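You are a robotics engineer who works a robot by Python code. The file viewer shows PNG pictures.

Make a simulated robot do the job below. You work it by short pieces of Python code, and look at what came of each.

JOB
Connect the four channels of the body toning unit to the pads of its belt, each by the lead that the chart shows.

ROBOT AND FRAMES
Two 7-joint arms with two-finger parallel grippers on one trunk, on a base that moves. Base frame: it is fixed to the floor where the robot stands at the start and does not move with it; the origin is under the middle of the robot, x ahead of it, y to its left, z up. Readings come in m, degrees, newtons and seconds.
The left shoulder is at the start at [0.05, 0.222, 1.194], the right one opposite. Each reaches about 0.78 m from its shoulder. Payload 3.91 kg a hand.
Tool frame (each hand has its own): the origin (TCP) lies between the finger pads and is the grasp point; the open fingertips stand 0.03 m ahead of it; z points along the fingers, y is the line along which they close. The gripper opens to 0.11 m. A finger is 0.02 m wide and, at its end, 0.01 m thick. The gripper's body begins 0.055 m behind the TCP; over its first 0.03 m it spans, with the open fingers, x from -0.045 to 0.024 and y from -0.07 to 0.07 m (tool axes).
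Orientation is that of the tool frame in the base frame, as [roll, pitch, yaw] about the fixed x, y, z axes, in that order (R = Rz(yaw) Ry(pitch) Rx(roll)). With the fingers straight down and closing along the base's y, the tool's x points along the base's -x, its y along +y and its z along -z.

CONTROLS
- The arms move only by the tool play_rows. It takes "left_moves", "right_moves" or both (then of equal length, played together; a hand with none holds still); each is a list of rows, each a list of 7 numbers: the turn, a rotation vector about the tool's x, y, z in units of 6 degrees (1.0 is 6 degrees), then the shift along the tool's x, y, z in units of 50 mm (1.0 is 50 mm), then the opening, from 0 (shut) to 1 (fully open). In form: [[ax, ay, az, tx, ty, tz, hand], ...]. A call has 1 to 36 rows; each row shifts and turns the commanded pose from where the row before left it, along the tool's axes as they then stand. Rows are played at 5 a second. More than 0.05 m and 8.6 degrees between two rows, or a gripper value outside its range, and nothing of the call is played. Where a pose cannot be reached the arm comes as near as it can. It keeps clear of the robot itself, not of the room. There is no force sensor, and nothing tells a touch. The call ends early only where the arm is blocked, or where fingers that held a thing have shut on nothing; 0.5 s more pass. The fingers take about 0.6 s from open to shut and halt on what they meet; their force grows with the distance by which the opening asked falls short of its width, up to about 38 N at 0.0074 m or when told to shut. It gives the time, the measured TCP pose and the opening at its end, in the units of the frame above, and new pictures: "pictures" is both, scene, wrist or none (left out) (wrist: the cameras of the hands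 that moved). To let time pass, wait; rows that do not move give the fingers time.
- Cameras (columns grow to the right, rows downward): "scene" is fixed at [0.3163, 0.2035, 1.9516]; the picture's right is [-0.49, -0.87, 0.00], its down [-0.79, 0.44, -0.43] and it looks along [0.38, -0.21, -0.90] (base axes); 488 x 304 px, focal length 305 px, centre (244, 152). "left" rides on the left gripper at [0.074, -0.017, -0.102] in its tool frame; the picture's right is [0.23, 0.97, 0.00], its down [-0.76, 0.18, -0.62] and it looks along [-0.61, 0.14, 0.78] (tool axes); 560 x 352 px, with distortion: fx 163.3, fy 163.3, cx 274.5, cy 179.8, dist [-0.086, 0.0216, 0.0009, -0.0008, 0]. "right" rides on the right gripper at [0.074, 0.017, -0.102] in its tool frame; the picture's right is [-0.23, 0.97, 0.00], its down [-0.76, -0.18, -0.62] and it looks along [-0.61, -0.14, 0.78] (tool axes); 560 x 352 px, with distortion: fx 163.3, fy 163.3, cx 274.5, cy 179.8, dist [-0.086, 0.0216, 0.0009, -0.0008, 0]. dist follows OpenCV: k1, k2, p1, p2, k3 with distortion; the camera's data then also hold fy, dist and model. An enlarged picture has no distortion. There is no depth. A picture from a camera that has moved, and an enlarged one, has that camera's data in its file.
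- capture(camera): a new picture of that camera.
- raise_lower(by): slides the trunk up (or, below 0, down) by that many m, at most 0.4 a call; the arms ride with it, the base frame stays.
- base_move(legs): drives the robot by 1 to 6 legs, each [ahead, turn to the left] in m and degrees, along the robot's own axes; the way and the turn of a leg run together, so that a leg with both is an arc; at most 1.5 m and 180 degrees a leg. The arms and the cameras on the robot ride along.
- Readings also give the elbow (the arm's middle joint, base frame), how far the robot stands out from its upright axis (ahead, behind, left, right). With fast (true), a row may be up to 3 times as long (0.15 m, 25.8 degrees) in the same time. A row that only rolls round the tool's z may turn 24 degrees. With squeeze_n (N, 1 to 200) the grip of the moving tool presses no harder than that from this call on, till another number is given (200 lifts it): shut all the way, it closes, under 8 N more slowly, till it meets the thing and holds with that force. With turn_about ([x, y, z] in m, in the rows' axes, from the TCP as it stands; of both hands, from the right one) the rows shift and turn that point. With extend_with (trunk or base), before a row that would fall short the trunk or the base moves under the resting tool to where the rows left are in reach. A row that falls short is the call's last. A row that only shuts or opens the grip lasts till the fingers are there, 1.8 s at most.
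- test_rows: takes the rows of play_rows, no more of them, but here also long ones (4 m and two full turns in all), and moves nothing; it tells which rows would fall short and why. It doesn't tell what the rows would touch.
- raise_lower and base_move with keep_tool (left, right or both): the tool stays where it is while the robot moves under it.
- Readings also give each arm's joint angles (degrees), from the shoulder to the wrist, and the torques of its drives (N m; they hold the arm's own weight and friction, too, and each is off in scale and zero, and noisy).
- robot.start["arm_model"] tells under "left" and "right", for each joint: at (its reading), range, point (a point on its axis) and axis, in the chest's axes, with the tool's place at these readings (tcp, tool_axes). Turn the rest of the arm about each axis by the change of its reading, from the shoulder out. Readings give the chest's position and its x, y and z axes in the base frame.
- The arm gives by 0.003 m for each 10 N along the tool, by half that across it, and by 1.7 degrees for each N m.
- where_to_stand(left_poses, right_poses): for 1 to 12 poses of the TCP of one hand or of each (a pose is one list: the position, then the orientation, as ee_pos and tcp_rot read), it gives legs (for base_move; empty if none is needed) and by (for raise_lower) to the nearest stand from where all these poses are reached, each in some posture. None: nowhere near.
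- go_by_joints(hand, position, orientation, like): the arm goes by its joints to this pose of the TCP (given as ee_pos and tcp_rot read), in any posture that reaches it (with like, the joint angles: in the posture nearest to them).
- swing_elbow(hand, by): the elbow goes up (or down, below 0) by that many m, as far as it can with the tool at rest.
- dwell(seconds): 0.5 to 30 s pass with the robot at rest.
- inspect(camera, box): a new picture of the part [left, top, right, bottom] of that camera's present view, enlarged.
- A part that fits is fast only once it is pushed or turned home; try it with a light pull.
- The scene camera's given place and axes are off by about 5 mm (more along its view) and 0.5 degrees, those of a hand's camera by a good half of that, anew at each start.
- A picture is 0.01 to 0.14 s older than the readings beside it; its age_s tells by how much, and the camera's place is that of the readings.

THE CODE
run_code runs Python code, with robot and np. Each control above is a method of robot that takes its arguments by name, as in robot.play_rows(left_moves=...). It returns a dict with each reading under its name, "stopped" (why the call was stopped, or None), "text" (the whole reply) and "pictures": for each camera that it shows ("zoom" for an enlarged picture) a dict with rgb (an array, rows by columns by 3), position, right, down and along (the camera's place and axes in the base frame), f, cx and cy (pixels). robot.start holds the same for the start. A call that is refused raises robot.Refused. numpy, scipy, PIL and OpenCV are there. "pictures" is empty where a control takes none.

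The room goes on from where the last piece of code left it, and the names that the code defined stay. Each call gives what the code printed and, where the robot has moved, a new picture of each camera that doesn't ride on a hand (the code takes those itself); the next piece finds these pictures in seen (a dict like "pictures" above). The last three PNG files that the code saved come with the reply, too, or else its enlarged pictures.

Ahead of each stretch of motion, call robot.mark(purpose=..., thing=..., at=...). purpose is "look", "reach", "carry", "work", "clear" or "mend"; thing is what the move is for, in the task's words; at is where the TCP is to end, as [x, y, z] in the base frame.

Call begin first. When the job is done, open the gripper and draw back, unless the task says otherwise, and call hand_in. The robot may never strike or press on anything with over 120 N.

Request:
begin()

```text
The code runs in /workdir/runs/start0.
clock: 0.0
left_ee_pos: [0.3575, 0.1858, 1.1672]
left_tcp_rot: [180.0, 0.1, -179.8]
left_finger_gap: 0.1098
left_joint angles: [128.3, 49.4, -102.3, 114.4, 119.4, -95.7, 63.9]
left_joint torques: [6.96, -3.1, 4.99, -2.54, -0.01, -0.01, -0.07]
left_elbow: [0.2172, 0.4346, 1.3207]
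right_ee_pos: [0.3254, -0.1026, 1.1755]
right_tcp_rot: [-179.9, 0.0, 179.9]
right_finger_gap: 0.1097
right_joint angles: [98.0, 31.3, -62.9, 115.6, -68.7, 114.4, -89.4]
right_joint torques: [12.29, -0.64, 3.01, -4.02, 0.11, -0.12, -0.24]
right_elbow: [0.3108, -0.3592, 1.237]
trunk travel left (down, up): [-0.436, 0.047]
robot x, y, heading: [0.004, 0.0001, -0.3]
stands out: [0.403, 0.293, 0.499, 0.429]
chest position: [-0.0002, -0.0008, 1.1939]
chest axes: [[1.0, 0.0, 0.0], [0.0, 1.0, 0.0], [0.0, 0.0, 1.0]]
at 0 s; pictures: scene
```

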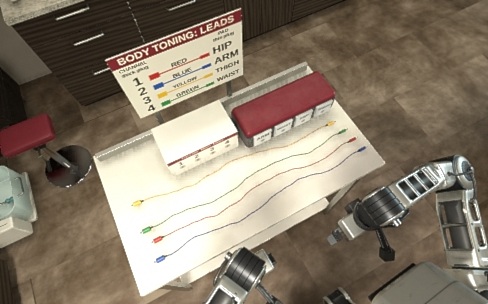

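```python
print(robot.start.keys())
print(robot.start['text'])
print(robot.start['arm_model'])
from PIL import Image
def save(p,name):
    Image.fromarray(p['rgb']).save(name)
Z={}
for n,b in dict(chart=[100,0,260,120],unit=[145,95,265,185],belt=[225,65,345,155]).items():
    r=robot.inspect(camera='scene',box=b); Z[n]=r['pictures']['zoom']; save(Z[n],n+'.png')
    print({k:v for k,v in Z[n].items() if k!='rgb'},Z[n]['rgb'].shape)
```

```text
dict_keys(['stopped', 'text', 'clock', 'left_ee_pos', 'left_tcp_rot', 'left_finger_gap', 'left_joint angles', 'left_joint torques', 'left_elbow', 'right_ee_pos', 'right_tcp_rot', 'right_finger_gap', 'right_joint angles', 'right_joint torques', 'right_elbow', 'trunk travel left (down, up)', 'robot x, y, heading', 'stands out', 'chest position', 'chest axes', 'pictures', 'arm_model'])
clock: 0.0
left_ee_pos: [0.3575, 0.1858, 1.1672]
left_tcp_rot: [180.0, 0.1, -179.8]
left_finger_gap: 0.1098
left_joint angles: [128.3, 49.4, -102.3, 114.4, 119.4, -95.7, 63.9]
left_joint torques: [6.96, -3.1, 4.99, -2.54, -0.01, -0.01, -0.07]
left_elbow: [0.2172, 0.4346, 1.3207]
right_ee_pos: [0.3254, -0.1026, 1.1755]
right_tcp_rot: [-179.9, 0.0, 179.9]
right_finger_gap: 0.1097
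right_joint angles: [98.0, 31.3, -62.9, 115.6, -68.7, 114.4, -89.4]
right_joint torques: [12.29, -0.64, 3.01, -4.02, 0.11, -0.12, -0.24]
right_elbow: [0.3108, -0.3592, 1.237]
trunk travel left (down, up): [-0.436, 0.047]
robot x, y, heading: [0.004, 0.0001, -0.3]
stands out: [0.403, 0.293, 0.499, 0.429]
chest position: [-0.0002, -0.0008, 1.1939]
chest axes: [[1.0, 0.0, 0.0], [0.0, 1.0, 0.0], [0.0, 0.0, 1.0]]
{'left': {'at': [128.33, 49.38, -102.26, 114.41, 119.41, -95.74, 63.92], 'range': [[-66.0, 170.0], [-23.0, 147.0], [-147.0, 147.0], [2.0, 144.0], [-164.0, 164.0], [-115.0, 115.0], [-172.0, 172.0]], 'point': [[0.05, 0.1578, 0.0], [0.05, 0.2222, 0.0], [0.0956, 0.29, 0.036], [0.2163, 0.4354, 0.126], [0.2719, 0.3617, 0.1451], [0.3578, 0.1868, 0.1647], [0.3578, 0.1867, 0.1097]], 'axis': [[0.0, -1.0, 0.0], [-0.6201, 0.0, 0.7845], [-0.5108, -0.759, -0.4038], [0.4796, 0.1382, -0.8665], [-0.4386, 0.8931, -0.1003], [-0.8976, -0.4409, -0.0004], [-0.0005, 0.0001, 1.0]], 'slides': [False, False, False, False, False, False, False], 'tcp': [0.3579, 0.1867, -0.0253], 'tool_axes': [[-1.0, -0.0014, -0.0005], [-0.0014, 1.0, -0.0001], [0.0005, -0.0001, -1.0]]}, 'right': {'at': [98.05, 31.25, -62.89, 115.56, -68.73, 114.41, -89.38], 'range': [[-66.0, 170.0], [-23.0, 147.0], [-147.0, 147.0], [2.0, 144.0], [-164.0, 164.0], [-115.0, 115.0], [-172.0, 172.0]], 'point': [[0.05, -0.1578, 0.0], [0.05, -0.2222, 0.0], [0.1256, -0.2686, 0.0107], [0.3098, -0.3614, 0.0459], [0.3275, -0.2803, 0.0907], [0.3255, -0.102, 0.1717], [0.3255, -0.102, 0.1167]], 'axis': [[0.0, -1.0, 0.0], [0.14, 0.0, -0.9902], [0.8465, -0.5188, 0.1197], [-0.3587, -0.3895, 0.8483], [-0.0103, 0.9104, 0.4137], [-0.9999, -0.0111, -0.0003], [0.0003, 0.0005, -1.0]], 'slides': [False, False, False, False, False, False, False], 'tcp':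 [0.3256, -0.1019, -0.0183], 'tool_axes': [[-1.0, -0.0003, -0.0003], [-0.0003, 1.0, 0.0005], [0.0003, 0.0005, -1.0]]}}
{'position': array([0.3163, 0.2035, 1.9516]), 'right': array([-0.4924, -0.8704,  0.    ]), 'down': array([-0.785 ,  0.4441, -0.4319]), 'along': array([ 0.3759, -0.2127, -0.9019]), 'f': 772.8, 'cx': 406.1, 'cy': 385.1, 'age_s': 0.043} (304, 488, 3)
{'position': array([0.3163, 0.2035, 1.9516]), 'right': array([-0.4924, -0.8704,  0.    ]), 'down': array([-0.785 ,  0.4441, -0.4319]), 'along': array([ 0.3759, -0.2127, -0.9019]), 'f': 1030.4, 'cx': 375.7, 'cy': 192.5, 'age_s': 0.043} (304, 488, 3)
{'position': array([0.3163, 0.2035, 1.9516]), 'right': array([-0.4924, -0.8704,  0.    ]), 'down': array([-0.785 ,  0.4441, -0.4319]), 'along': array([ 0.3759, -0.2127, -0.9019]), 'f': 1030.4, 'cx': 105.5, 'cy': 293.9, 'age_s': 0.043} (304, 488, 3)
at 0 s; pictures: chart.png, unit.png, belt.png
```

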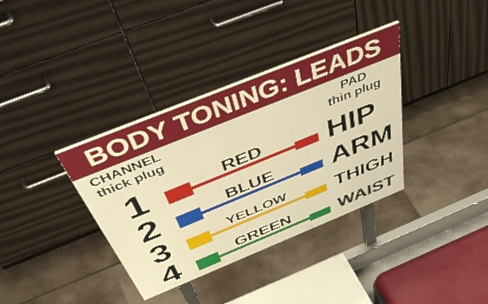

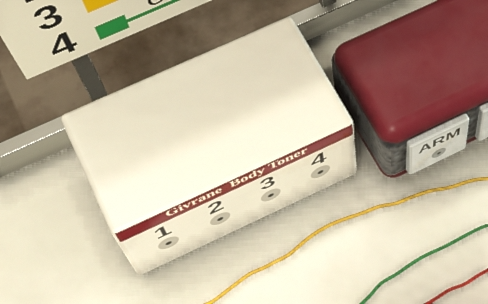

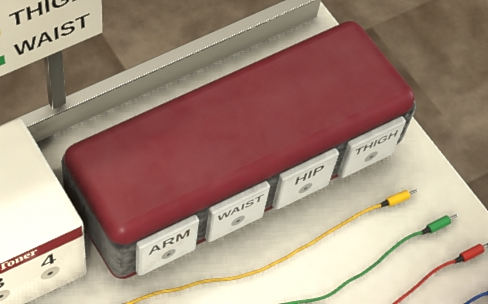

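```python
for n,b in dict(pl=[115,190,195,270],pr=[310,110,385,165],leads=[115,100,395,290]).items():
    r=robot.inspect(camera='scene',box=b); Z[n]=r['pictures']['zoom']; 
    Image.fromarray(Z[n]['rgb']).resize((976,608),Image.LANCZOS).save(n+'.png')
    print({k:v for k,v in Z[n].items() if k!='rgb'},Z[n]['rgb'].shape)
```

```text
{'position': array([0.3163, 0.2035, 1.9516]), 'right': array([-0.4924, -0.8704,  0.    ]), 'down': array([-0.785 ,  0.4441, -0.4319]), 'along': array([ 0.3759, -0.2127, -0.9019]), 'f': 1159.2, 'cx': 582.2, 'cy': -144.4, 'age_s': 0.043} (304, 488, 3)
{'position': array([0.3163, 0.2035, 1.9516]), 'right': array([-0.4924, -0.8704,  0.    ]), 'down': array([-0.785 ,  0.4441, -0.4319]), 'along': array([ 0.3759, -0.2127, -0.9019]), 'f': 1686.1, 'cx': -328.1, 'cy': 232.1, 'age_s': 0.043} (304, 488, 3)
{'position': array([0.3163, 0.2035, 1.9516]), 'right': array([-0.4924, -0.8704,  0.    ]), 'down': array([-0.785 ,  0.4441, -0.4319]), 'along': array([ 0.3759, -0.2127, -0.9019]), 'f': 488.1, 'cx': 226.4, 'cy': 83.2, 'age_s': 0.043} (304, 488, 3)
at 0 s; pictures: pl.png, pr.png, leads.png
```

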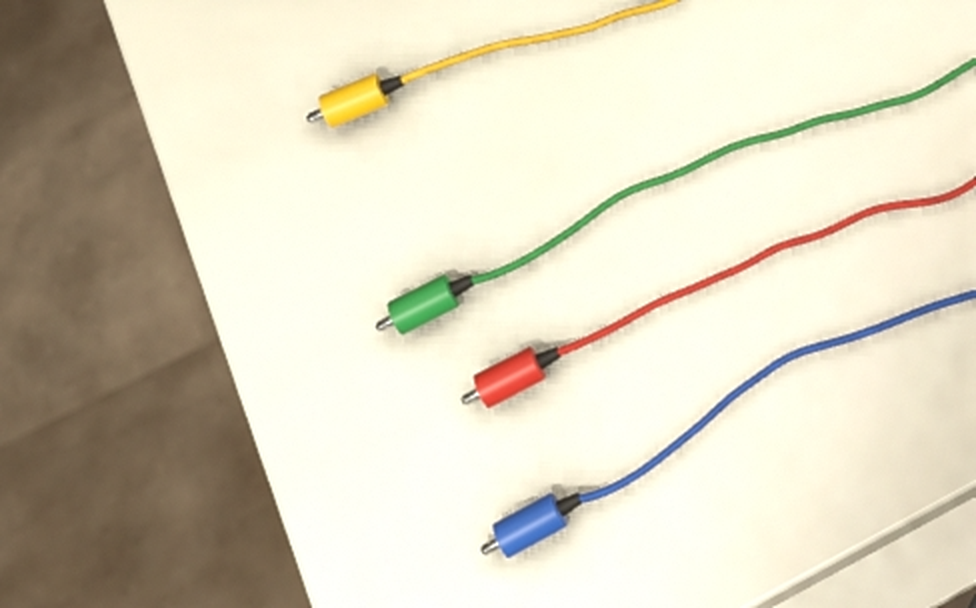

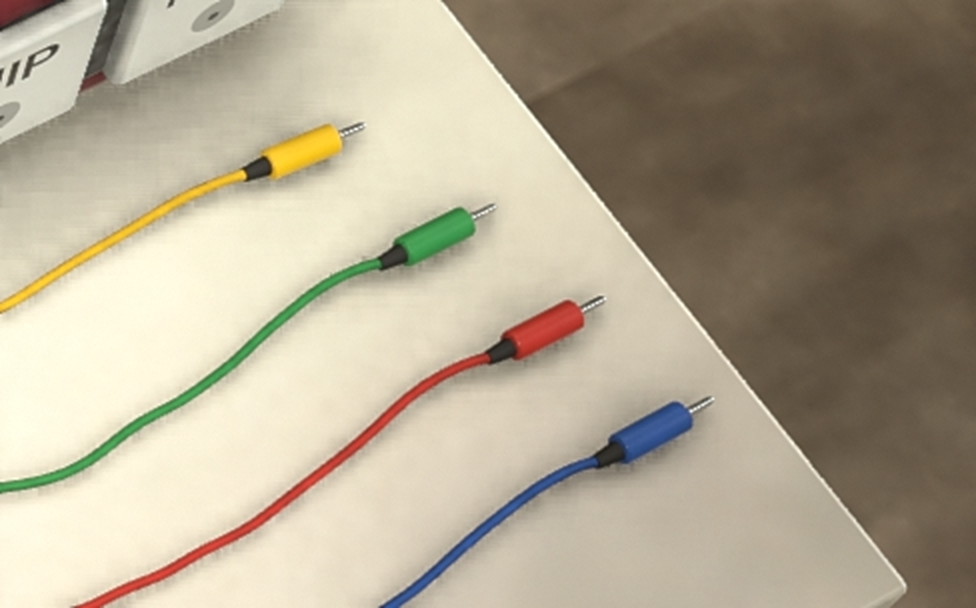

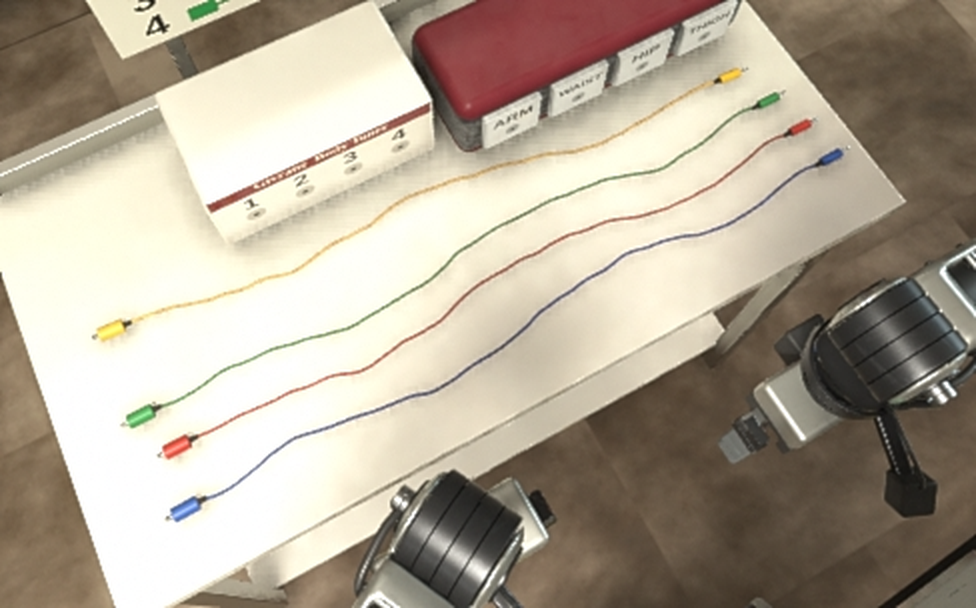

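```python
W={}
for n in ['left','right']:
    r=robot.capture(camera=n); W[n]=r['pictures'][n]
    Image.fromarray(W[n]['rgb']).resize((1120,704),Image.LANCZOS).save(n+'.png')
    print({k:v for k,v in W[n].items() if k!='rgb'},W[n]['rgb'].shape)
```

```text
{'position': array([0.2854, 0.1689, 1.2713]), 'right': array([-2.298e-01,  9.732e-01,  2.000e-04]), 'down': array([0.7612, 0.1795, 0.6232]), 'along': array([ 0.6065,  0.1434, -0.7821]), 'f': 163.3, 'cx': 274.5, 'cy': 179.8, 'fy': 163.3, 'dist': array([-0.086 ,  0.0216,  0.0009, -0.0008,  0.    ]), 'model': 'radial', 'age_s': 0.014} (352, 560, 3)
{'position': array([ 0.2528, -0.0841,  1.2771]), 'right': array([2.263e-01, 9.740e-01, 1.000e-04]), 'down': array([ 0.7614, -0.177 ,  0.6237]), 'along': array([ 0.6076, -0.1411, -0.7817]), 'f': 163.3, 'cx': 274.5, 'cy': 179.8, 'fy': 163.3, 'dist': array([-0.086 ,  0.0216,  0.0009, -0.0008,  0.    ]), 'model': 'radial', 'age_s': 0.015} (352, 560, 3)
at 0 s; pictures: left.png, right.png
```

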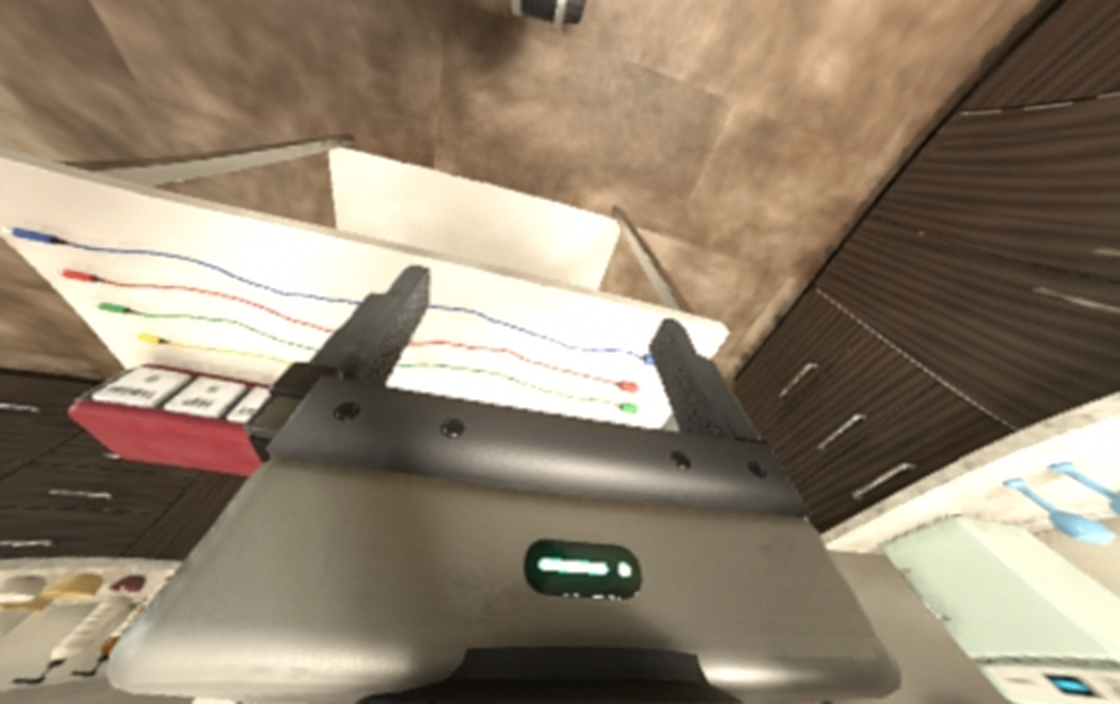

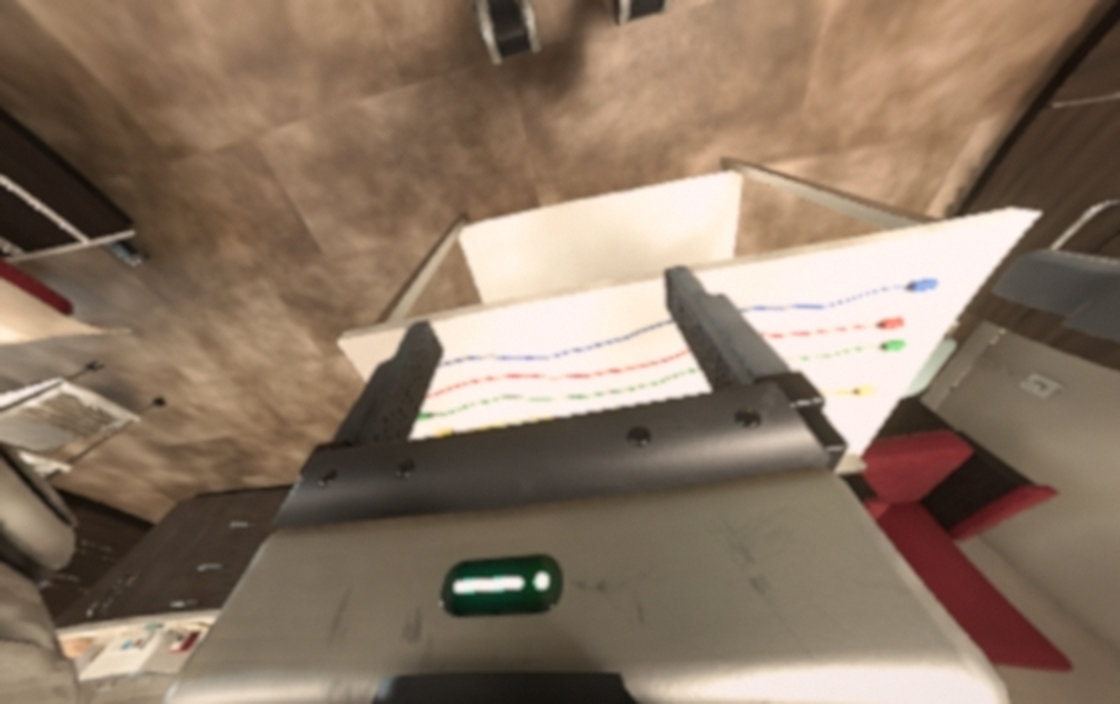

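```python
import cv2
from scipy.spatial.transform import Rotation as Rot, Slerp
from scipy.optimize import least_squares
np.set_printoptions(precision=4,suppress=True)
def ray(p,u,v):
    x=(u-p['cx'])/p['f']; y=(v-p['cy'])/p.get('fy',p['f'])
    if 'dist' in p and p['dist'] is not None and np.any(p['dist']):
        q=cv2.undistortPointsIter(np.array([[[x,y]]],float),np.eye(3),np.array(p['dist']),None,None,(3,100,1e-9))[0,0]; x,y=q
    d=p['along']+x*p['right']+y*p['down']
    return np.array(p['position']),d/np.linalg.norm(d)
def proj(p,P):
    d=np.atleast_2d(P)-p['position']
    z=d@p['along']; x=d@p['right']/z; y=d@p['down']/z
    if 'dist' in p and p['dist'] is not None and np.any(p['dist']):
        k1,k2,p1,p2,k3=p['dist']; r2=x*x+y*y; k=1+k1*r2+k2*r2*r2
        x,y=x*k+2*p1*x*y+p2*(r2+2*x*x), y*k+p1*(r2+2*y*y)+2*p2*x*y
    return np.stack([x*p['f']+p['cx'],y*p.get('fy',p['f'])+p['cy']],-1).squeeze()
def tri(rays):
    A=np.zeros((3,3));b=np.zeros(3)
    for o,d in rays:
        M=np.eye(3)-np.outer(d,d);A+=M;b+=M@o
    P=np.linalg.solve(A,b)
    return P,[float(np.linalg.norm(np.cross(P-o,d))) for o,d in rays]
def onz(p,u,v,z):
    o,d=ray(p,u,v); return o+d*(z-o[2])/d[2]
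def zoom(cam,u,v,k=6):
    w,h=(488,304) if cam=='scene' else (560,352)
    bw,bh=w/k,h/k
    l=min(max(u-bw/2,0),w-bw); t=min(max(v-bh/2,0),h-bh)
    return robot.inspect(camera=cam,box=[int(round(l)),int(round(t)),int(round(l+bw)),int(round(t+bh))])['pictures']['zoom']
def show(p,name,s=2,pts=None):
    im=cv2.resize(p['rgb'],None,fx=s,fy=s,interpolation=cv2.INTER_CUBIC)
    if pts is not None:
        for q in np.atleast_2d(pts):
            cv2.drawMarker(im,(int(round(q[0]*s-.5)),int(round(q[1]*s-.5))),(255,0,255),cv2.MARKER_CROSS,9,1)
    Image.fromarray(im).save(name+'.png')
Z['L_thin']=zoom('left',50,143,4); show(Z['L_thin'],'a')
Z['L_belt']=zoom('left',85,200,5); show(Z['L_belt'],'b')
Z['R_thick']=zoom('right',445,168,4); show(Z['R_thick'],'c')
for k in ['L_thin','L_belt','R_thick']: print({a:v for a,v in Z[k].items() if a!='rgb'},Z[k]['rgb'].shape)
```

```text
{'position': array([0.2854, 0.1689, 1.2713]), 'right': array([-0.2298,  0.9732,  0.0002]), 'down': array([0.7612, 0.1795, 0.6232]), 'along': array([ 0.6065,  0.1434, -0.7821]), 'f': 594.8, 'cx': 1065.2, 'cy': 322.5, 'age_s': 0.014} (350, 560, 3)
{'position': array([0.2854, 0.1689, 1.2713]), 'right': array([-0.2298,  0.9732,  0.0002]), 'down': array([0.7612, 0.1795, 0.6232]), 'along': array([ 0.6065,  0.1434, -0.7821]), 'f': 736.8, 'cx': 1194.2, 'cy': 76.9, 'age_s': 0.014} (350, 560, 3)
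{'position': array([ 0.2528, -0.0841,  1.2771]), 'right': array([0.2263, 0.974 , 0.0001]), 'down': array([ 0.7614, -0.177 ,  0.6237]), 'along': array([ 0.6076, -0.1411, -0.7817]), 'f': 578.9, 'cx': -368.9, 'cy': 221.6, 'age_s': 0.015} (350, 560, 3)
at 0 s; pictures: a.png, b.png, c.png
```

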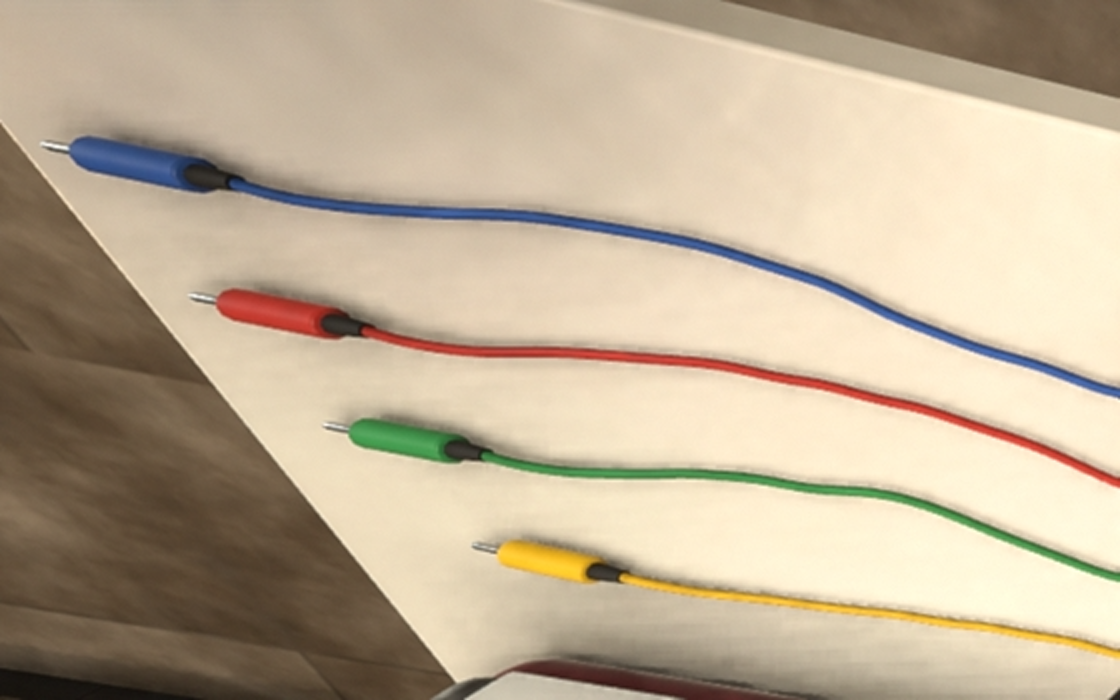

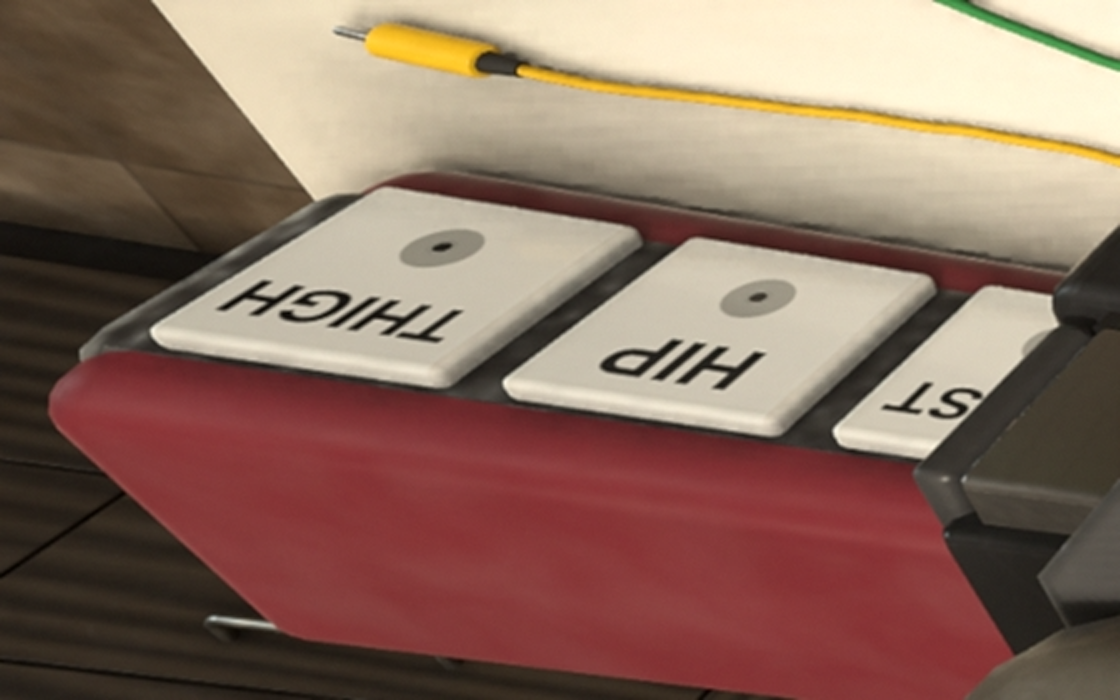

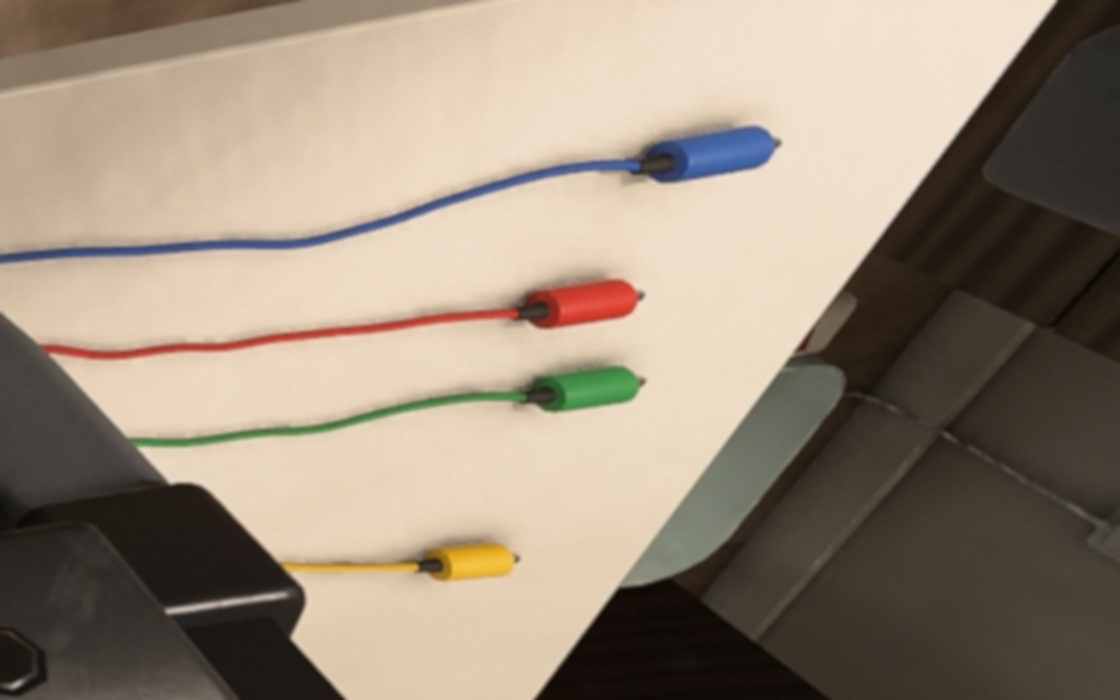

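```python
def R2(k,u,v,s=2): return ray(Z[k],u/s,v/s)
thin_s=dict(yellow=((366,125),(245,175)),green=((497,206),(380,264)),red=((606,298),(487,358)),blue=((714,400),(596,461)))
thin_l=dict(yellow=((472,546),(621,577)),green=((323,426),(483,455)),red=((189,296),(363,330)),blue=((40,145),(230,182)))
thick_s=dict(yellow=((307,119),(402,81)),green=((376,327),(472,281)),red=((462,401),(558,353)),blue=((482,550),(580,499)))
thick_r=dict(yellow=((520,558),(419,567)),green=((645,381),(527,397)),red=((645,294),(518,314)),blue=((781,142),(640,166)))
for c in thin_s:
    for i in (0,1): print('thin',c,i,*tri([R2('pr',*thin_s[c][i]),R2('L_thin',*thin_l[c][i])]))
for c in thin_s:
    for i in (0,1): print('thick',c,i,*tri([R2('pl',*thick_s[c][i]),R2('R_thick',*thick_r[c][i])]))
print('THIGH',tri([R2('belt',371,156,1),R2('L_belt',442,247)]))
print('HIP',tri([R2('belt',305.5,188,1),R2('L_belt',758,297)]))
```

```text
thin yellow 0 [ 0.7157 -0.4594  0.8493] [0.00938769656062055, 0.009387696560620594]
thin yellow 1 [ 0.7198 -0.4059  0.8498] [0.00909576406712427, 0.009095764067124153]
thin green 0 [ 0.6632 -0.4823  0.8484] [0.008890219960504686, 0.008890219960504476]
thin green 1 [ 0.6645 -0.4288  0.8482] [0.008627120530701892, 0.008627120530701913]
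thin red 0 [ 0.6122 -0.4949  0.8468] [0.0083333784943377, 0.008333378494337842]
thin red 1 [ 0.6133 -0.4406  0.8472] [0.007921282822833805, 0.007921282822833827]
thin blue 0 [ 0.5592 -0.5032  0.8468] [0.00806841196898321, 0.008068411968983192]
thin blue 1 [ 0.5605 -0.4506  0.8456] [0.0074861485942133545, 0.007486148594213323]
thick yellow 0 [0.7726 0.4121 0.8785] [0.0052800577001832485, 0.0052800577001832875]
thick yellow 1 [0.7675 0.3663 0.8793] [0.005431100915345018, 0.005431100915345011]
thick green 0 [0.6656 0.418  0.8793] [0.004366082139050689, 0.004366082139050612]
thick green 1 [0.6632 0.3722 0.88  ] [0.004528460875591979, 0.0045284608755918445]
thick red 0 [0.6159 0.3959 0.8801] [0.004009627468160372, 0.004009627468160304]
thick red 1 [0.6143 0.35   0.8807] [0.0038227569446892, 0.0038227569446892488]
thick blue 0 [0.5528 0.4116 0.8807] [0.0034357670086380926, 0.003435767008638258]
thick blue 1 [0.5514 0.3659 0.8811] [0.0032945758645817366, 0.003294575864581782]
THIGH (array([ 0.7658, -0.4116,  0.8947]), [0.008855099376305365, 0.008855099376305497])
HIP (array([ 0.7663, -0.3151,  0.8962]), [0.009186401525847517, 0.009186401525847715])
at 0 s; pictures: none, as the robot has not moved
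```

```python
r=robot.capture(camera='left'); print(r['text']); print(r.keys())
Z['S_u1']=zoom('scene',200,155,6); show(Z['S_u1'],'a')
Z['S_b1']=zoom('scene',268,128,6); show(Z['S_b1'],'b')
Z['S_b2']=zoom('scene',315,110,6); show(Z['S_b2'],'c')
print(onz(W['right'],505/2,60/2,0.05),onz(W['right'],640/2,20/2,0.05),onz(W['left'],550/2,22/2,0.05))
S=robot.start['pictures']['scene']
for q in [(93,154),(148,294),(386,165),(306,66)]: print(onz(S,*q,0.855))
```

```text
taken
dict_keys(['stopped', 'text', 'taken', 'pictures'])
[ 0.1007 -0.1781  0.05  ] [0.1001 0.209  0.05  ] [0.0816 0.1249 0.05  ]
[1.0612 0.4715 0.855 ]
[0.4808 0.47   0.855 ]
[ 0.4512 -0.5103  0.855 ]
[ 1.0151 -0.5202  0.855 ]
at 0 s; pictures: a.png, b.png, c.png
```

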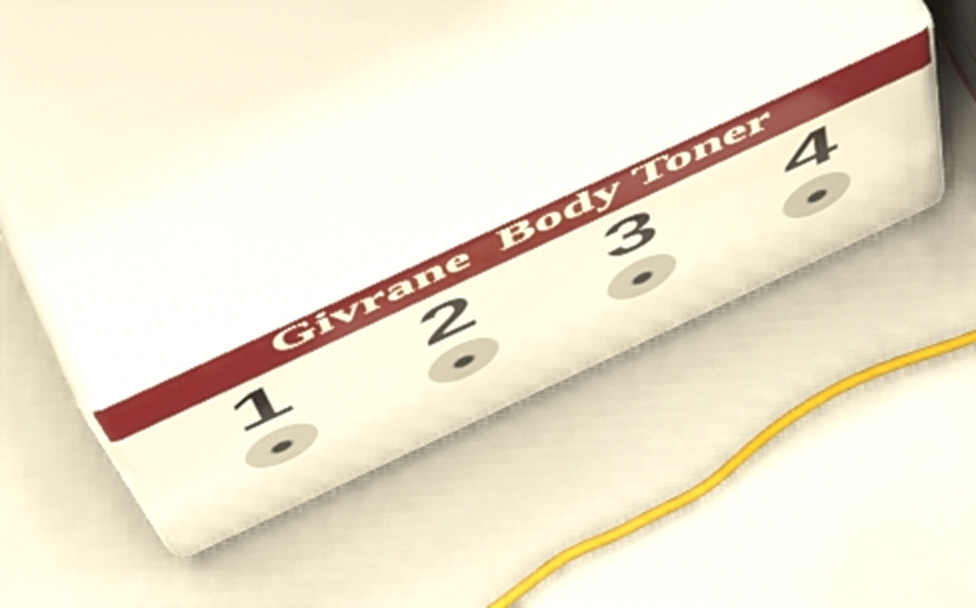

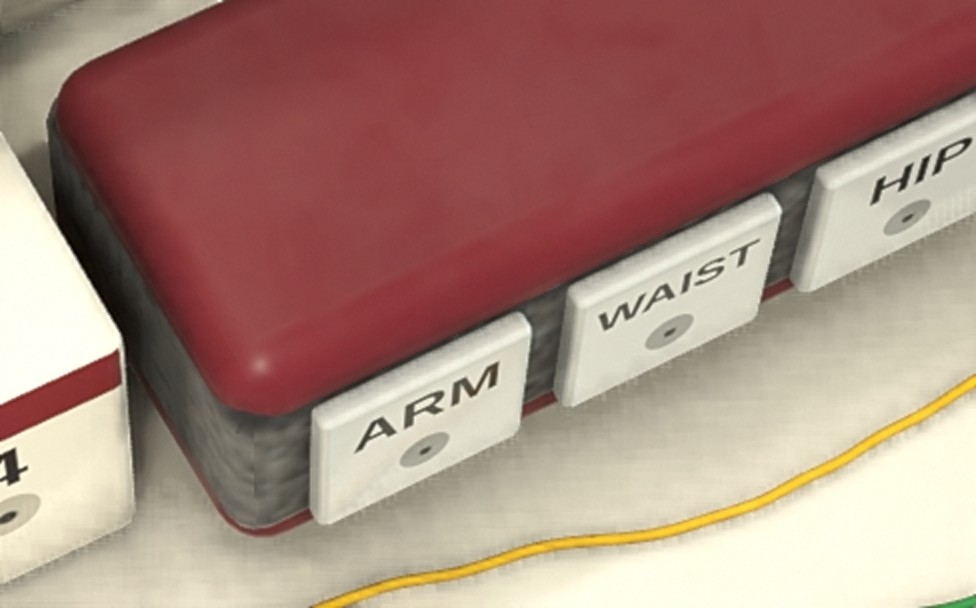

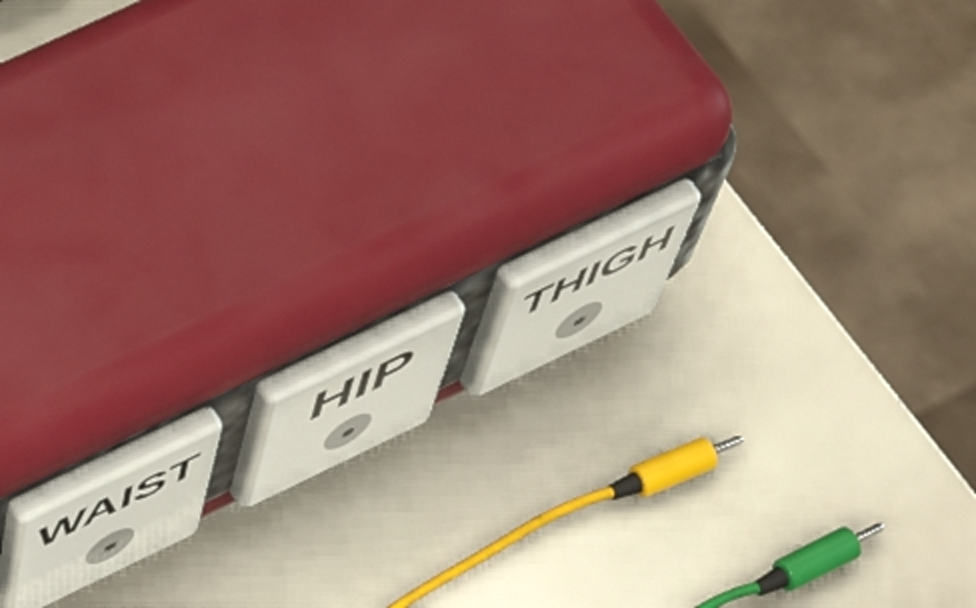

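```python
Z['L_thick']=zoom('left',330,183,5); show(Z['L_thick'],'a')
Z['R_thin']=zoom('right',205,195,5); show(Z['R_thin'],'b')
Z['S_c1']=zoom('scene',165,275,6)
Z['S_c2']=zoom('scene',365,160,6)
Z['R_c1']=zoom('right',500,115,6)
im=np.zeros((660,1000,3),np.uint8); im[:304,:488]=Z['S_c1']['rgb']; im[:304,500:988]=Z['S_c2']['rgb']; a=Z['R_c1']['rgb']; im[305:305+a.shape[0],:a.shape[1]]=a
Image.fromarray(im).save('c.png')
```

```text
at 0 s; pictures: a.png, b.png, c.png
```

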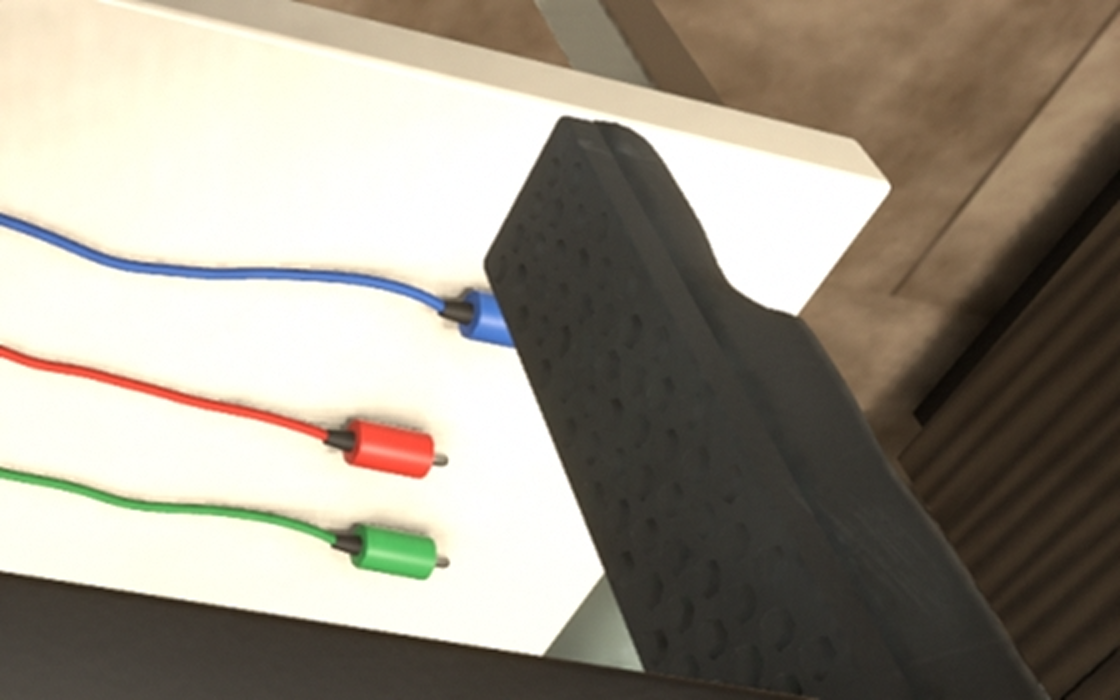

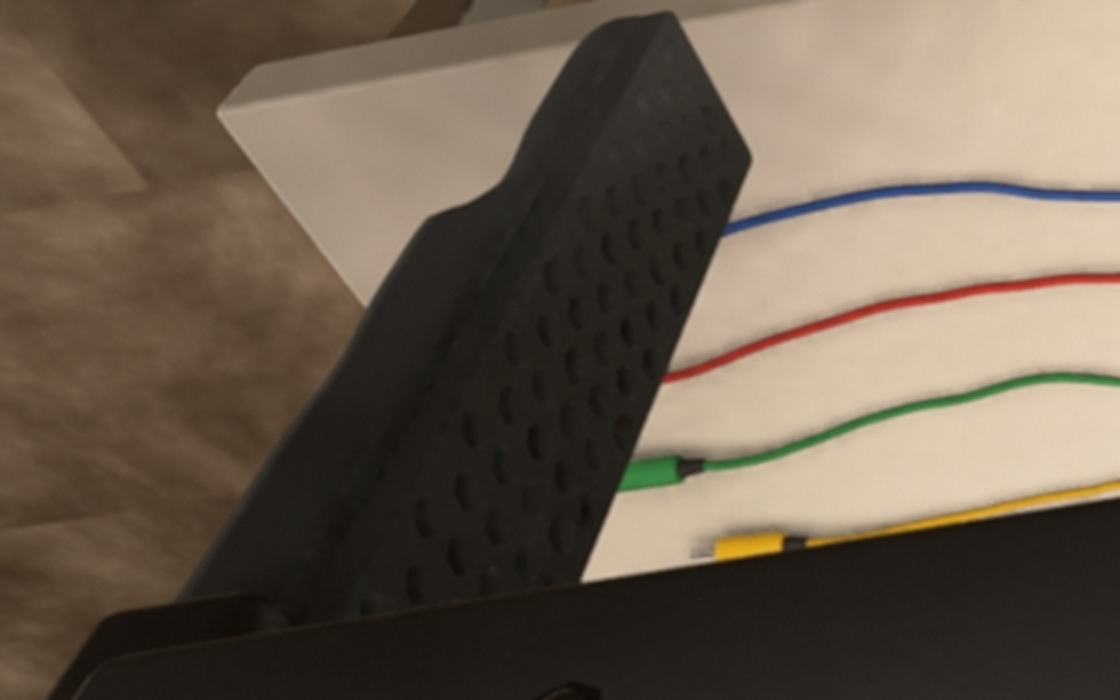

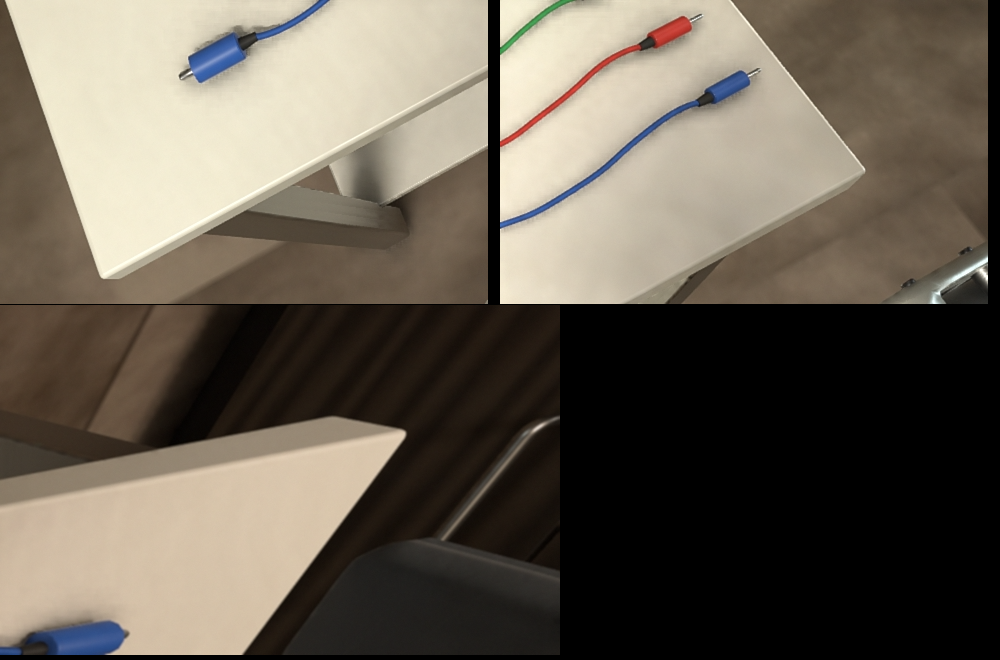

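```python
for k in Z:
    Z[k]['cam']='left' if k.startswith('L_') else 'right' if k.startswith('R_') else 'scene'; Z[k]['stop']=0
OBS=[]
def ob(k,name,u,v,s=2,sig=0.8): OBS.append((k,name,u/s,v/s,sig))
for c in thin_s:
    for i,e in enumerate(['tip','tail']):
        ob('pr',f'thin_{c}_{e}',*thin_s[c][i]); ob('L_thin',f'thin_{c}_{e}',*thin_l[c][i])
        ob('pl',f'thick_{c}_{e}',*thick_s[c][i]); ob('R_thick',f'thick_{c}_{e}',*thick_r[c][i],sig=2)
ob('L_thick','thick_blue_tail',444,309);ob('L_thick','thick_red_tail',329,438);ob('L_thick','thick_green_tail',335,541);ob('L_thick','thick_red_tip',447,460);ob('L_thick','thick_green_tip',449,562)
ob('R_thin','thin_green_tail',704,466);ob('R_thin','thin_yellow_tail',806,543);ob('R_thin','thin_yellow_tip',691,553)
ob('L_thick','cL',891,187);ob('R_thin','cR',216,112);ob('S_c1','cL',102,277,1);ob('S_c2','cR',365,169,1);ob('R_c1','cL',408,432-305,1,1.5)
ob('L_belt','THIGH',442,247);ob('L_belt','HIP',758,297)
ob('S_b2','THIGH',579,321);ob('S_b2','HIP',348,432);ob('S_b2','WAIST',110,547);ob('S_b1','ARM',424,450.5);ob('S_b1','WAIST',670,332)
for n,q in zip('1234',[(281.5,446),(463.5,360.5),(642,277),(817,195.5)]): ob('S_u1',n,*q)
def Rc(p): 
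    M=np.stack([p['right'],p['down'],p['along']],1); U,_,Vt=np.linalg.svd(M); return U@Vt
def corr(p,d):
    q=dict(p); R=Rc(p); R2_=R@Rot.from_rotvec(d[:3]).as_matrix()
    q['position']=p['position']+R@d[3:]; q['right'],q['down'],q['along']=R2_.T
    return q
def BA0():
    names=sorted({o[1] for o in OBS}); idx={n:i for i,n in enumerate(names)}
    P0=np.array([onz(Z[o[0]],o[2],o[3],0.87) for n in names for o in [next(o for o in OBS if o[1]==n and Z[o[0]]['cam']=='scene')]])
    cams=['scene','left','right']
    def f(x):
        C={c:x[6*i:6*i+6] for i,c in enumerate(cams)}; zt,zs=x[18:20]; P=x[20:].reshape(-1,3); r=[]
        for c in cams:
            k=1 if c=='scene' else .6
            r+=list(C[c][:3]/np.radians(.5*k))+list(C[c][3:]/(.005*k))
        Q={k:corr(Z[k],C[Z[k]['cam']]) for k in {o[0] for o in OBS}}
        for k,n,u,v,s in OBS: r+=list((proj(Q[k],P[idx[n]])-[u,v])/s)
        for n in names:
            z=P[idx[n],2]
            r.append((z-(zt+.007 if n.startswith('thin') else zt+.010 if n.startswith('thick') else zt if n[0]=='c' else zs))/.0005)
        return np.array(r)
    s=least_squares(f,np.r_[np.zeros(18),.86,.9,P0.ravel()],x_scale=.001)
    cov=np.linalg.inv(s.jac.T@s.jac)
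    print(s.cost,s.x[18:20],np.sqrt(np.diag(cov))[18:20])
    C={c:s.x[6*i:6*i+6] for i,c in enumerate(cams)}
    for c in cams: print(c,np.degrees(C[c][:3]),C[c][3:])
    return C,{n:s.x[20:].reshape(-1,3)[i] for n,i in idx.items()},s.x[18]
CC,PT,ZT=BA0()
for n in PT: print(n,PT[n])
```

```text
9.038758754812536 [0.8549 0.9051] [0.0045 0.0044]
scene [-0.2294 -0.7684  0.0875] [-0.0035 -0.0007  0.0011]
left [-0.2568  0.0704 -0.0077] [ 0.     -0.0012 -0.0011]
right [-0.1045 -0.0885  0.1446] [-0.0004  0.0006  0.0003]
1 [0.8171 0.2039 0.9051]
2 [0.8154 0.1417 0.9051]
3 [0.8136 0.0795 0.9051]
4 [0.8117 0.0173 0.9051]
ARM [ 0.7662 -0.1115  0.9051]
HIP [ 0.7617 -0.2966  0.9051]
THIGH [ 0.7594 -0.3891  0.9052]
WAIST [ 0.7639 -0.2042  0.9051]
cL [0.4913 0.5102 0.855 ]
cR [ 0.467  -0.4905  0.8548]
thick_blue_tail [0.5639 0.3852 0.865 ]
thick_blue_tip [0.5649 0.4316 0.8649]
thick_green_tail [0.678  0.3906 0.8648]
thick_green_tip [0.6797 0.4374 0.8647]
thick_red_tail [0.628  0.3689 0.8649]
thick_red_tip [0.6292 0.415  0.8648]
thick_yellow_tail [0.7845 0.3843 0.8649]
thick_yellow_tip [0.7893 0.4311 0.8648]
thin_blue_tail [ 0.557  -0.4223  0.8619]
thin_blue_tip [ 0.5562 -0.4738  0.862 ]
thin_green_tail [ 0.6597 -0.4037  0.862 ]
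thin_green_tip [ 0.6584 -0.4555  0.8619]
thin_red_tail [ 0.609  -0.4142  0.8619]
thin_red_tip [ 0.6079 -0.4662  0.8618]
thin_yellow_tail [ 0.7148 -0.3832  0.8618]
thin_yellow_tip [ 0.7102 -0.4342  0.8618]
at 0 s; pictures: none, as the robot has not moved
```

```python
def onx(p,u,v,x):
    o,d=ray(p,u,v); return o+d*(x-o[0])/d[0]
def Q(k): return corr(Z[k],CC[Z[k]['cam']])
print('unit top',onx(Q('S_u1'),93/2,410/2,0.818),onx(Q('S_u1'),928/2,25/2,0.811),'bottom',onx(Q('S_u1'),180/2,558/2,0.818))
print('pad top',onx(Q('S_b1'),325/2,425/2,0.767),'belt top',onx(Q('S_b1'),260/2,362/2,0.785))
def Rg(az,tilt):
    # az: heading of the pin (deg); tilt: fingers lean toward the pin's direction
    R0=np.diag([-1.,1,-1])
    return Rot.from_euler('z',az,degrees=True).as_matrix()@Rot.from_euler('y',-tilt,degrees=True).as_matrix()@R0
def eul(R): return Rot.from_matrix(R).as_euler('xyz',degrees=True)
print(Rg(0,20))
for tilt in (0,10,15,20,30):
    L=[];R_=[]
    for c in ['yellow','blue']:
        p=(PT[f'thick_{c}_tip']+PT[f'thick_{c}_tail'])/2; R=Rg(88,tilt); L.append(list(p-R[:,2]*.018)+list(eul(R)))
        p=(PT[f'thin_{c}_tip']+PT[f'thin_{c}_tail'])/2; R=Rg(-92,tilt); R_.append(list(p-R[:,2]*.02)+list(eul(R)))
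    R=Rg(-1.5,tilt)
    for n in '14': L.append(list(PT[n]-[.015,0,0]-R[:,2]*.018)+list(eul(R)))
    for n in ['ARM','THIGH']: R_.append(list(PT[n]-[.015,0,0]-R[:,2]*.02)+list(eul(R)))
    print(tilt,robot.where_to_stand(left_poses=[[float(a) for a in l] for l in L],right_poses=[[float(a) for a in l] for l in R_])['text'])
```

```text
unit top [0.818  0.2472 0.9821] [ 0.811  -0.0259  0.9802] bottom [0.818  0.2483 0.8625]
pad top [ 0.767  -0.0738  0.9565] belt top [ 0.785  -0.0609  0.98  ]
[[-0.9397  0.      0.342 ]
 [ 0.      1.      0.    ]
 [-0.342   0.     -0.9397]]
0 legs: None
by: None
10 legs: None
by: None
15 legs: None
by: None
20 legs: None
by: None
30 legs: None
by: None
at 0 s; pictures: scene
```

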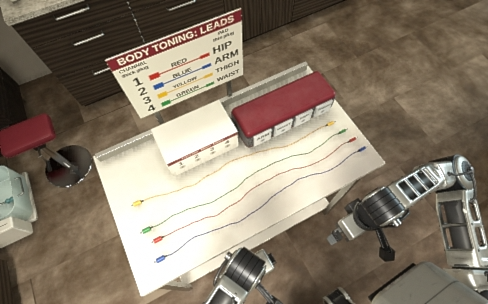

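```python
AM=robot.start['arm_model']
def rodr(a,t):
    K=np.array([[0,-a[2],a[1]],[a[2],0,-a[0]],[-a[1],a[0],0]]); return np.eye(3)+np.sin(t)*K+(1-np.cos(t))*K@K
AMn={h:dict(at=np.array(m['at']),rng=np.array(m['range']),pt=np.array(m['point']),ax=np.array(m['axis'])/np.linalg.norm(m['axis'],axis=1)[:,None],tcp=np.array(m['tcp']),R=np.array(m['tool_axes']).T) for h,m in AM.items()}
def fk(h,q,full=False):
    m=AMn[h]; R=np.eye(3); t=np.zeros(3); pts=[];axs=[]
    for i in range(7):
        pts.append(R@m['pt'][i]+t); axs.append(R@m['ax'][i])
        Ri=rodr(m['ax'][i],np.radians(q[i]-m['at'][i])); t=t+R@(m['pt'][i]-Ri@m['pt'][i]); R=R@Ri
    p=R@m['tcp']+t; Rt=R@m['R']
    return (p,Rt,np.array(pts),np.array(axs)) if full else (p,Rt)
def ik(h,p,R,q0,it=100):
    m=AMn[h]; q=np.array(q0,float)
    for _ in range(it):
        pc,Rc_,pts,axs=fk(h,q,True)
        e=np.r_[p-pc,.3*Rot.from_matrix(R@Rc_.T).as_rotvec()]
        if np.linalg.norm(e)<1e-4: break
        J=np.vstack([np.cross(axs,pc-pts).T,.3*axs.T])
        free=np.ones(7)
        for _ in range(3):
            Jf=J*free; dq=np.degrees(Jf.T@np.linalg.solve(Jf@Jf.T+1e-4*np.eye(6),e))
            bad=((q<=m['rng'][:,0]+2.01)&(dq<0))|((q>=m['rng'][:,1]-2.01)&(dq>0))
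            if not bad.any(): break
            free[bad]=0
        dq*=min(1,15/np.abs(dq).max()); q=np.clip(q+dq,m['rng'][:,0]+2,m['rng'][:,1]-2)
    return q,np.linalg.norm(e)
for e in (2,20,40,60,90,114):
    q=AMn['left']['at'].copy(); q[3]=e; _,_,pts,_=fk('left',q,True); print(e,np.linalg.norm(pts[5]-pts[1]))
tilt=15
for c in ['yellow','blue']:
    p=(PT[f'thick_{c}_tip']+PT[f'thick_{c}_tail'])/2; R=Rg(88,tilt); print(c,robot.where_to_stand(left_poses=[[float(a) for a in list(p-R[:,2]*.018)+list(eul(R))]])['text'])
    p=(PT[f'thin_{c}_tip']+PT[f'thin_{c}_tail'])/2; R=Rg(-92,tilt); print(c,robot.where_to_stand(right_poses=[[float(a) for a in list(p-R[:,2]*.018)+list(eul(R))]])['text'])
R=Rg(-1.5,tilt)
for n in '14': print(n,robot.where_to_stand(left_poses=[[float(a) for a in list(PT[n]-[.015,0,0]-R[:,2]*.018)+list(eul(R))]])['text'])
for n in ['ARM','THIGH']: print(n,robot.where_to_stand(right_poses=[[float(a) for a in list(PT[n]-[.015,0,0]-R[:,2]*.018)+list(eul(R))]])['text'])
```

```text
2 0.5862052641873033
20 0.5836456246836065
40 0.5639658001070152
60 0.5271556505051878
90 0.44240505350692405
114 0.35256537921731756
yellow legs: [[0.0, 45.0], [0.2121, 0.0], [0.0, -75.0]]
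by: -0.1
yellow legs: [[0.0, -26.6], [0.1677, 0.0], [0.0, 41.6]]
by: -0.1
blue legs: [[0.0, 45.0], [0.1061, 0.0], [0.0, -45.0]]
by: 0.0
blue legs: [[0.0, -45.0], [0.1061, 0.0], [0.0, 45.0]]
by: 0.0
1 legs: [[0.15, 0.0], [0.0, -30.0]]
by: 0.0
4 legs: [[0.15, 0.0], [0.0, -30.0]]
by: 0.0
ARM legs: [[0.15, 0.0], [0.0, 15.0]]
by: 0.0
THIGH legs: [[0.0, -26.6], [0.1677, 0.0], [0.0, 41.6]]
by: 0.0
at 0 s; pictures: scene
```

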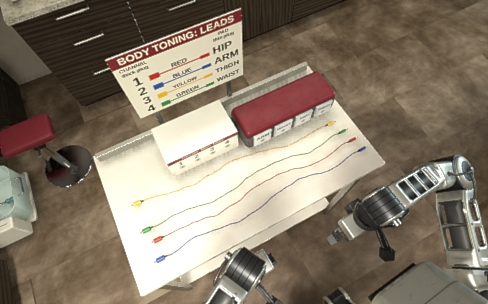

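```python
a=robot.inspect(camera='right',box=[190,0,390,110])['pictures']['zoom']; show(a,'a')
b=robot.inspect(camera='scene',box=[330,200,488,304])['pictures']['zoom']; show(b,'b')
for z in (0.0,0.1,0.3,0.6,0.85,1.0): print(z,onz(W['right'],290,0,z),onz(W['left'],230,0,z))
def gp(kind,c,tilt,d=.02):
    p=(PT[f'{kind}_{c}_tip']+PT[f'{kind}_{c}_tail'])/2; a=PT[f'{kind}_{c}_tip']-PT[f'{kind}_{c}_tail']
    R=Rg(np.degrees(np.arctan2(a[1],a[0])),tilt); return p-R[:,2]*d,R
def sp(n,tilt,d=.02):
    R=Rg(-1.5,tilt); return PT[n]-[.015,0,0]-R[:,2]*d,R
JOB=[('yellow','3','THIGH'),('green','4','WAIST'),('red','1','HIP'),('blue','2','ARM')]
def follow(h,q,chest,p,R,n=12):
    p0,R0=fk(h,q); rv=Rot.from_matrix(R0.T@R).as_rotvec()
    for t in np.linspace(0,1,n+1)[1:]:
        q,e=ik(h,p0+(p-chest-p0)*t,R0@Rot.from_rotvec(rv*t).as_matrix(),q)
    return q,e
for bx,tilt in ((.25,15),):
    ch=np.array([bx,0,1.194])
    for h,kind,j in (('left','thick',1),('right','thin',2)):
        q=AMn[h]['at'].copy()
        for J in JOB:
            q,e=follow(h,q,ch,*gp(kind,J[0],tilt)); print(h,J[0],q.round(),round(e,4))
            q,e=follow(h,q,ch,*sp(J[j],tilt)); print(h,J[j],q.round(),round(e,4))
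```

```text
0.0 [0.0169 0.0605 0.    ] [ 0.0858 -0.1301  0.    ]
0.1 [0.0354 0.0492 0.1   ] [ 0.1015 -0.1066  0.1   ]
0.3 [0.0723 0.0265 0.3   ] [ 0.1329 -0.0596  0.3   ]
0.6 [ 0.1277 -0.0074  0.6   ] [0.18  0.011 0.6  ]
0.85 [ 0.1739 -0.0357  0.85  ] [0.2193 0.0698 0.85  ]
1.0 [ 0.2016 -0.0527  1.    ] [0.2428 0.1051 1.    ]
left yellow [  93.   43. -124.   65.   90.  -67.  109.] 0.0001
left 3 [  96.   18. -116.   80.   86.  -60.   63.] 0.0
left green [ 102.   61. -130.   96.   79.  -68.  126.] 0.0
left 4 [  94.    8. -114.   73.   87.  -62.   66.] 0.0
left red [ 105.   67. -134.  110.   73.  -70.  136.] 0.0
left 1 [ 100.   35. -122.   86.   88.  -54.   51.] 0.0
left blue [ 110.   81. -139.  122.   65.  -74.  136.] 0.0
left 2 [ 100.   26. -122.   84.   88.  -55.   58.] 0.0
right yellow [  68.   59.  -83.   86. -113.   86.  -56.] 0.0
right THIGH [  73.   68.  -84.   93. -104.   67. -151.] 0.0
right green [  66.   70.  -84.   99. -114.   82.  -56.] 0.0
right WAIST [  75.   47.  -87.  101. -114.   76. -122.] 0.0
right red [  64.   79.  -86.  109. -115.   80.  -54.] 0.0
right HIP [  74.   59.  -85.  100. -110.   72. -135.] 0.0
right blue [  62.   88.  -89.  118. -117.   76.  -52.] 0.0
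right ARM [  76.   32.  -88.   96. -116.   80. -112.] 0.0
at 0 s; pictures: a.png, b.png
```

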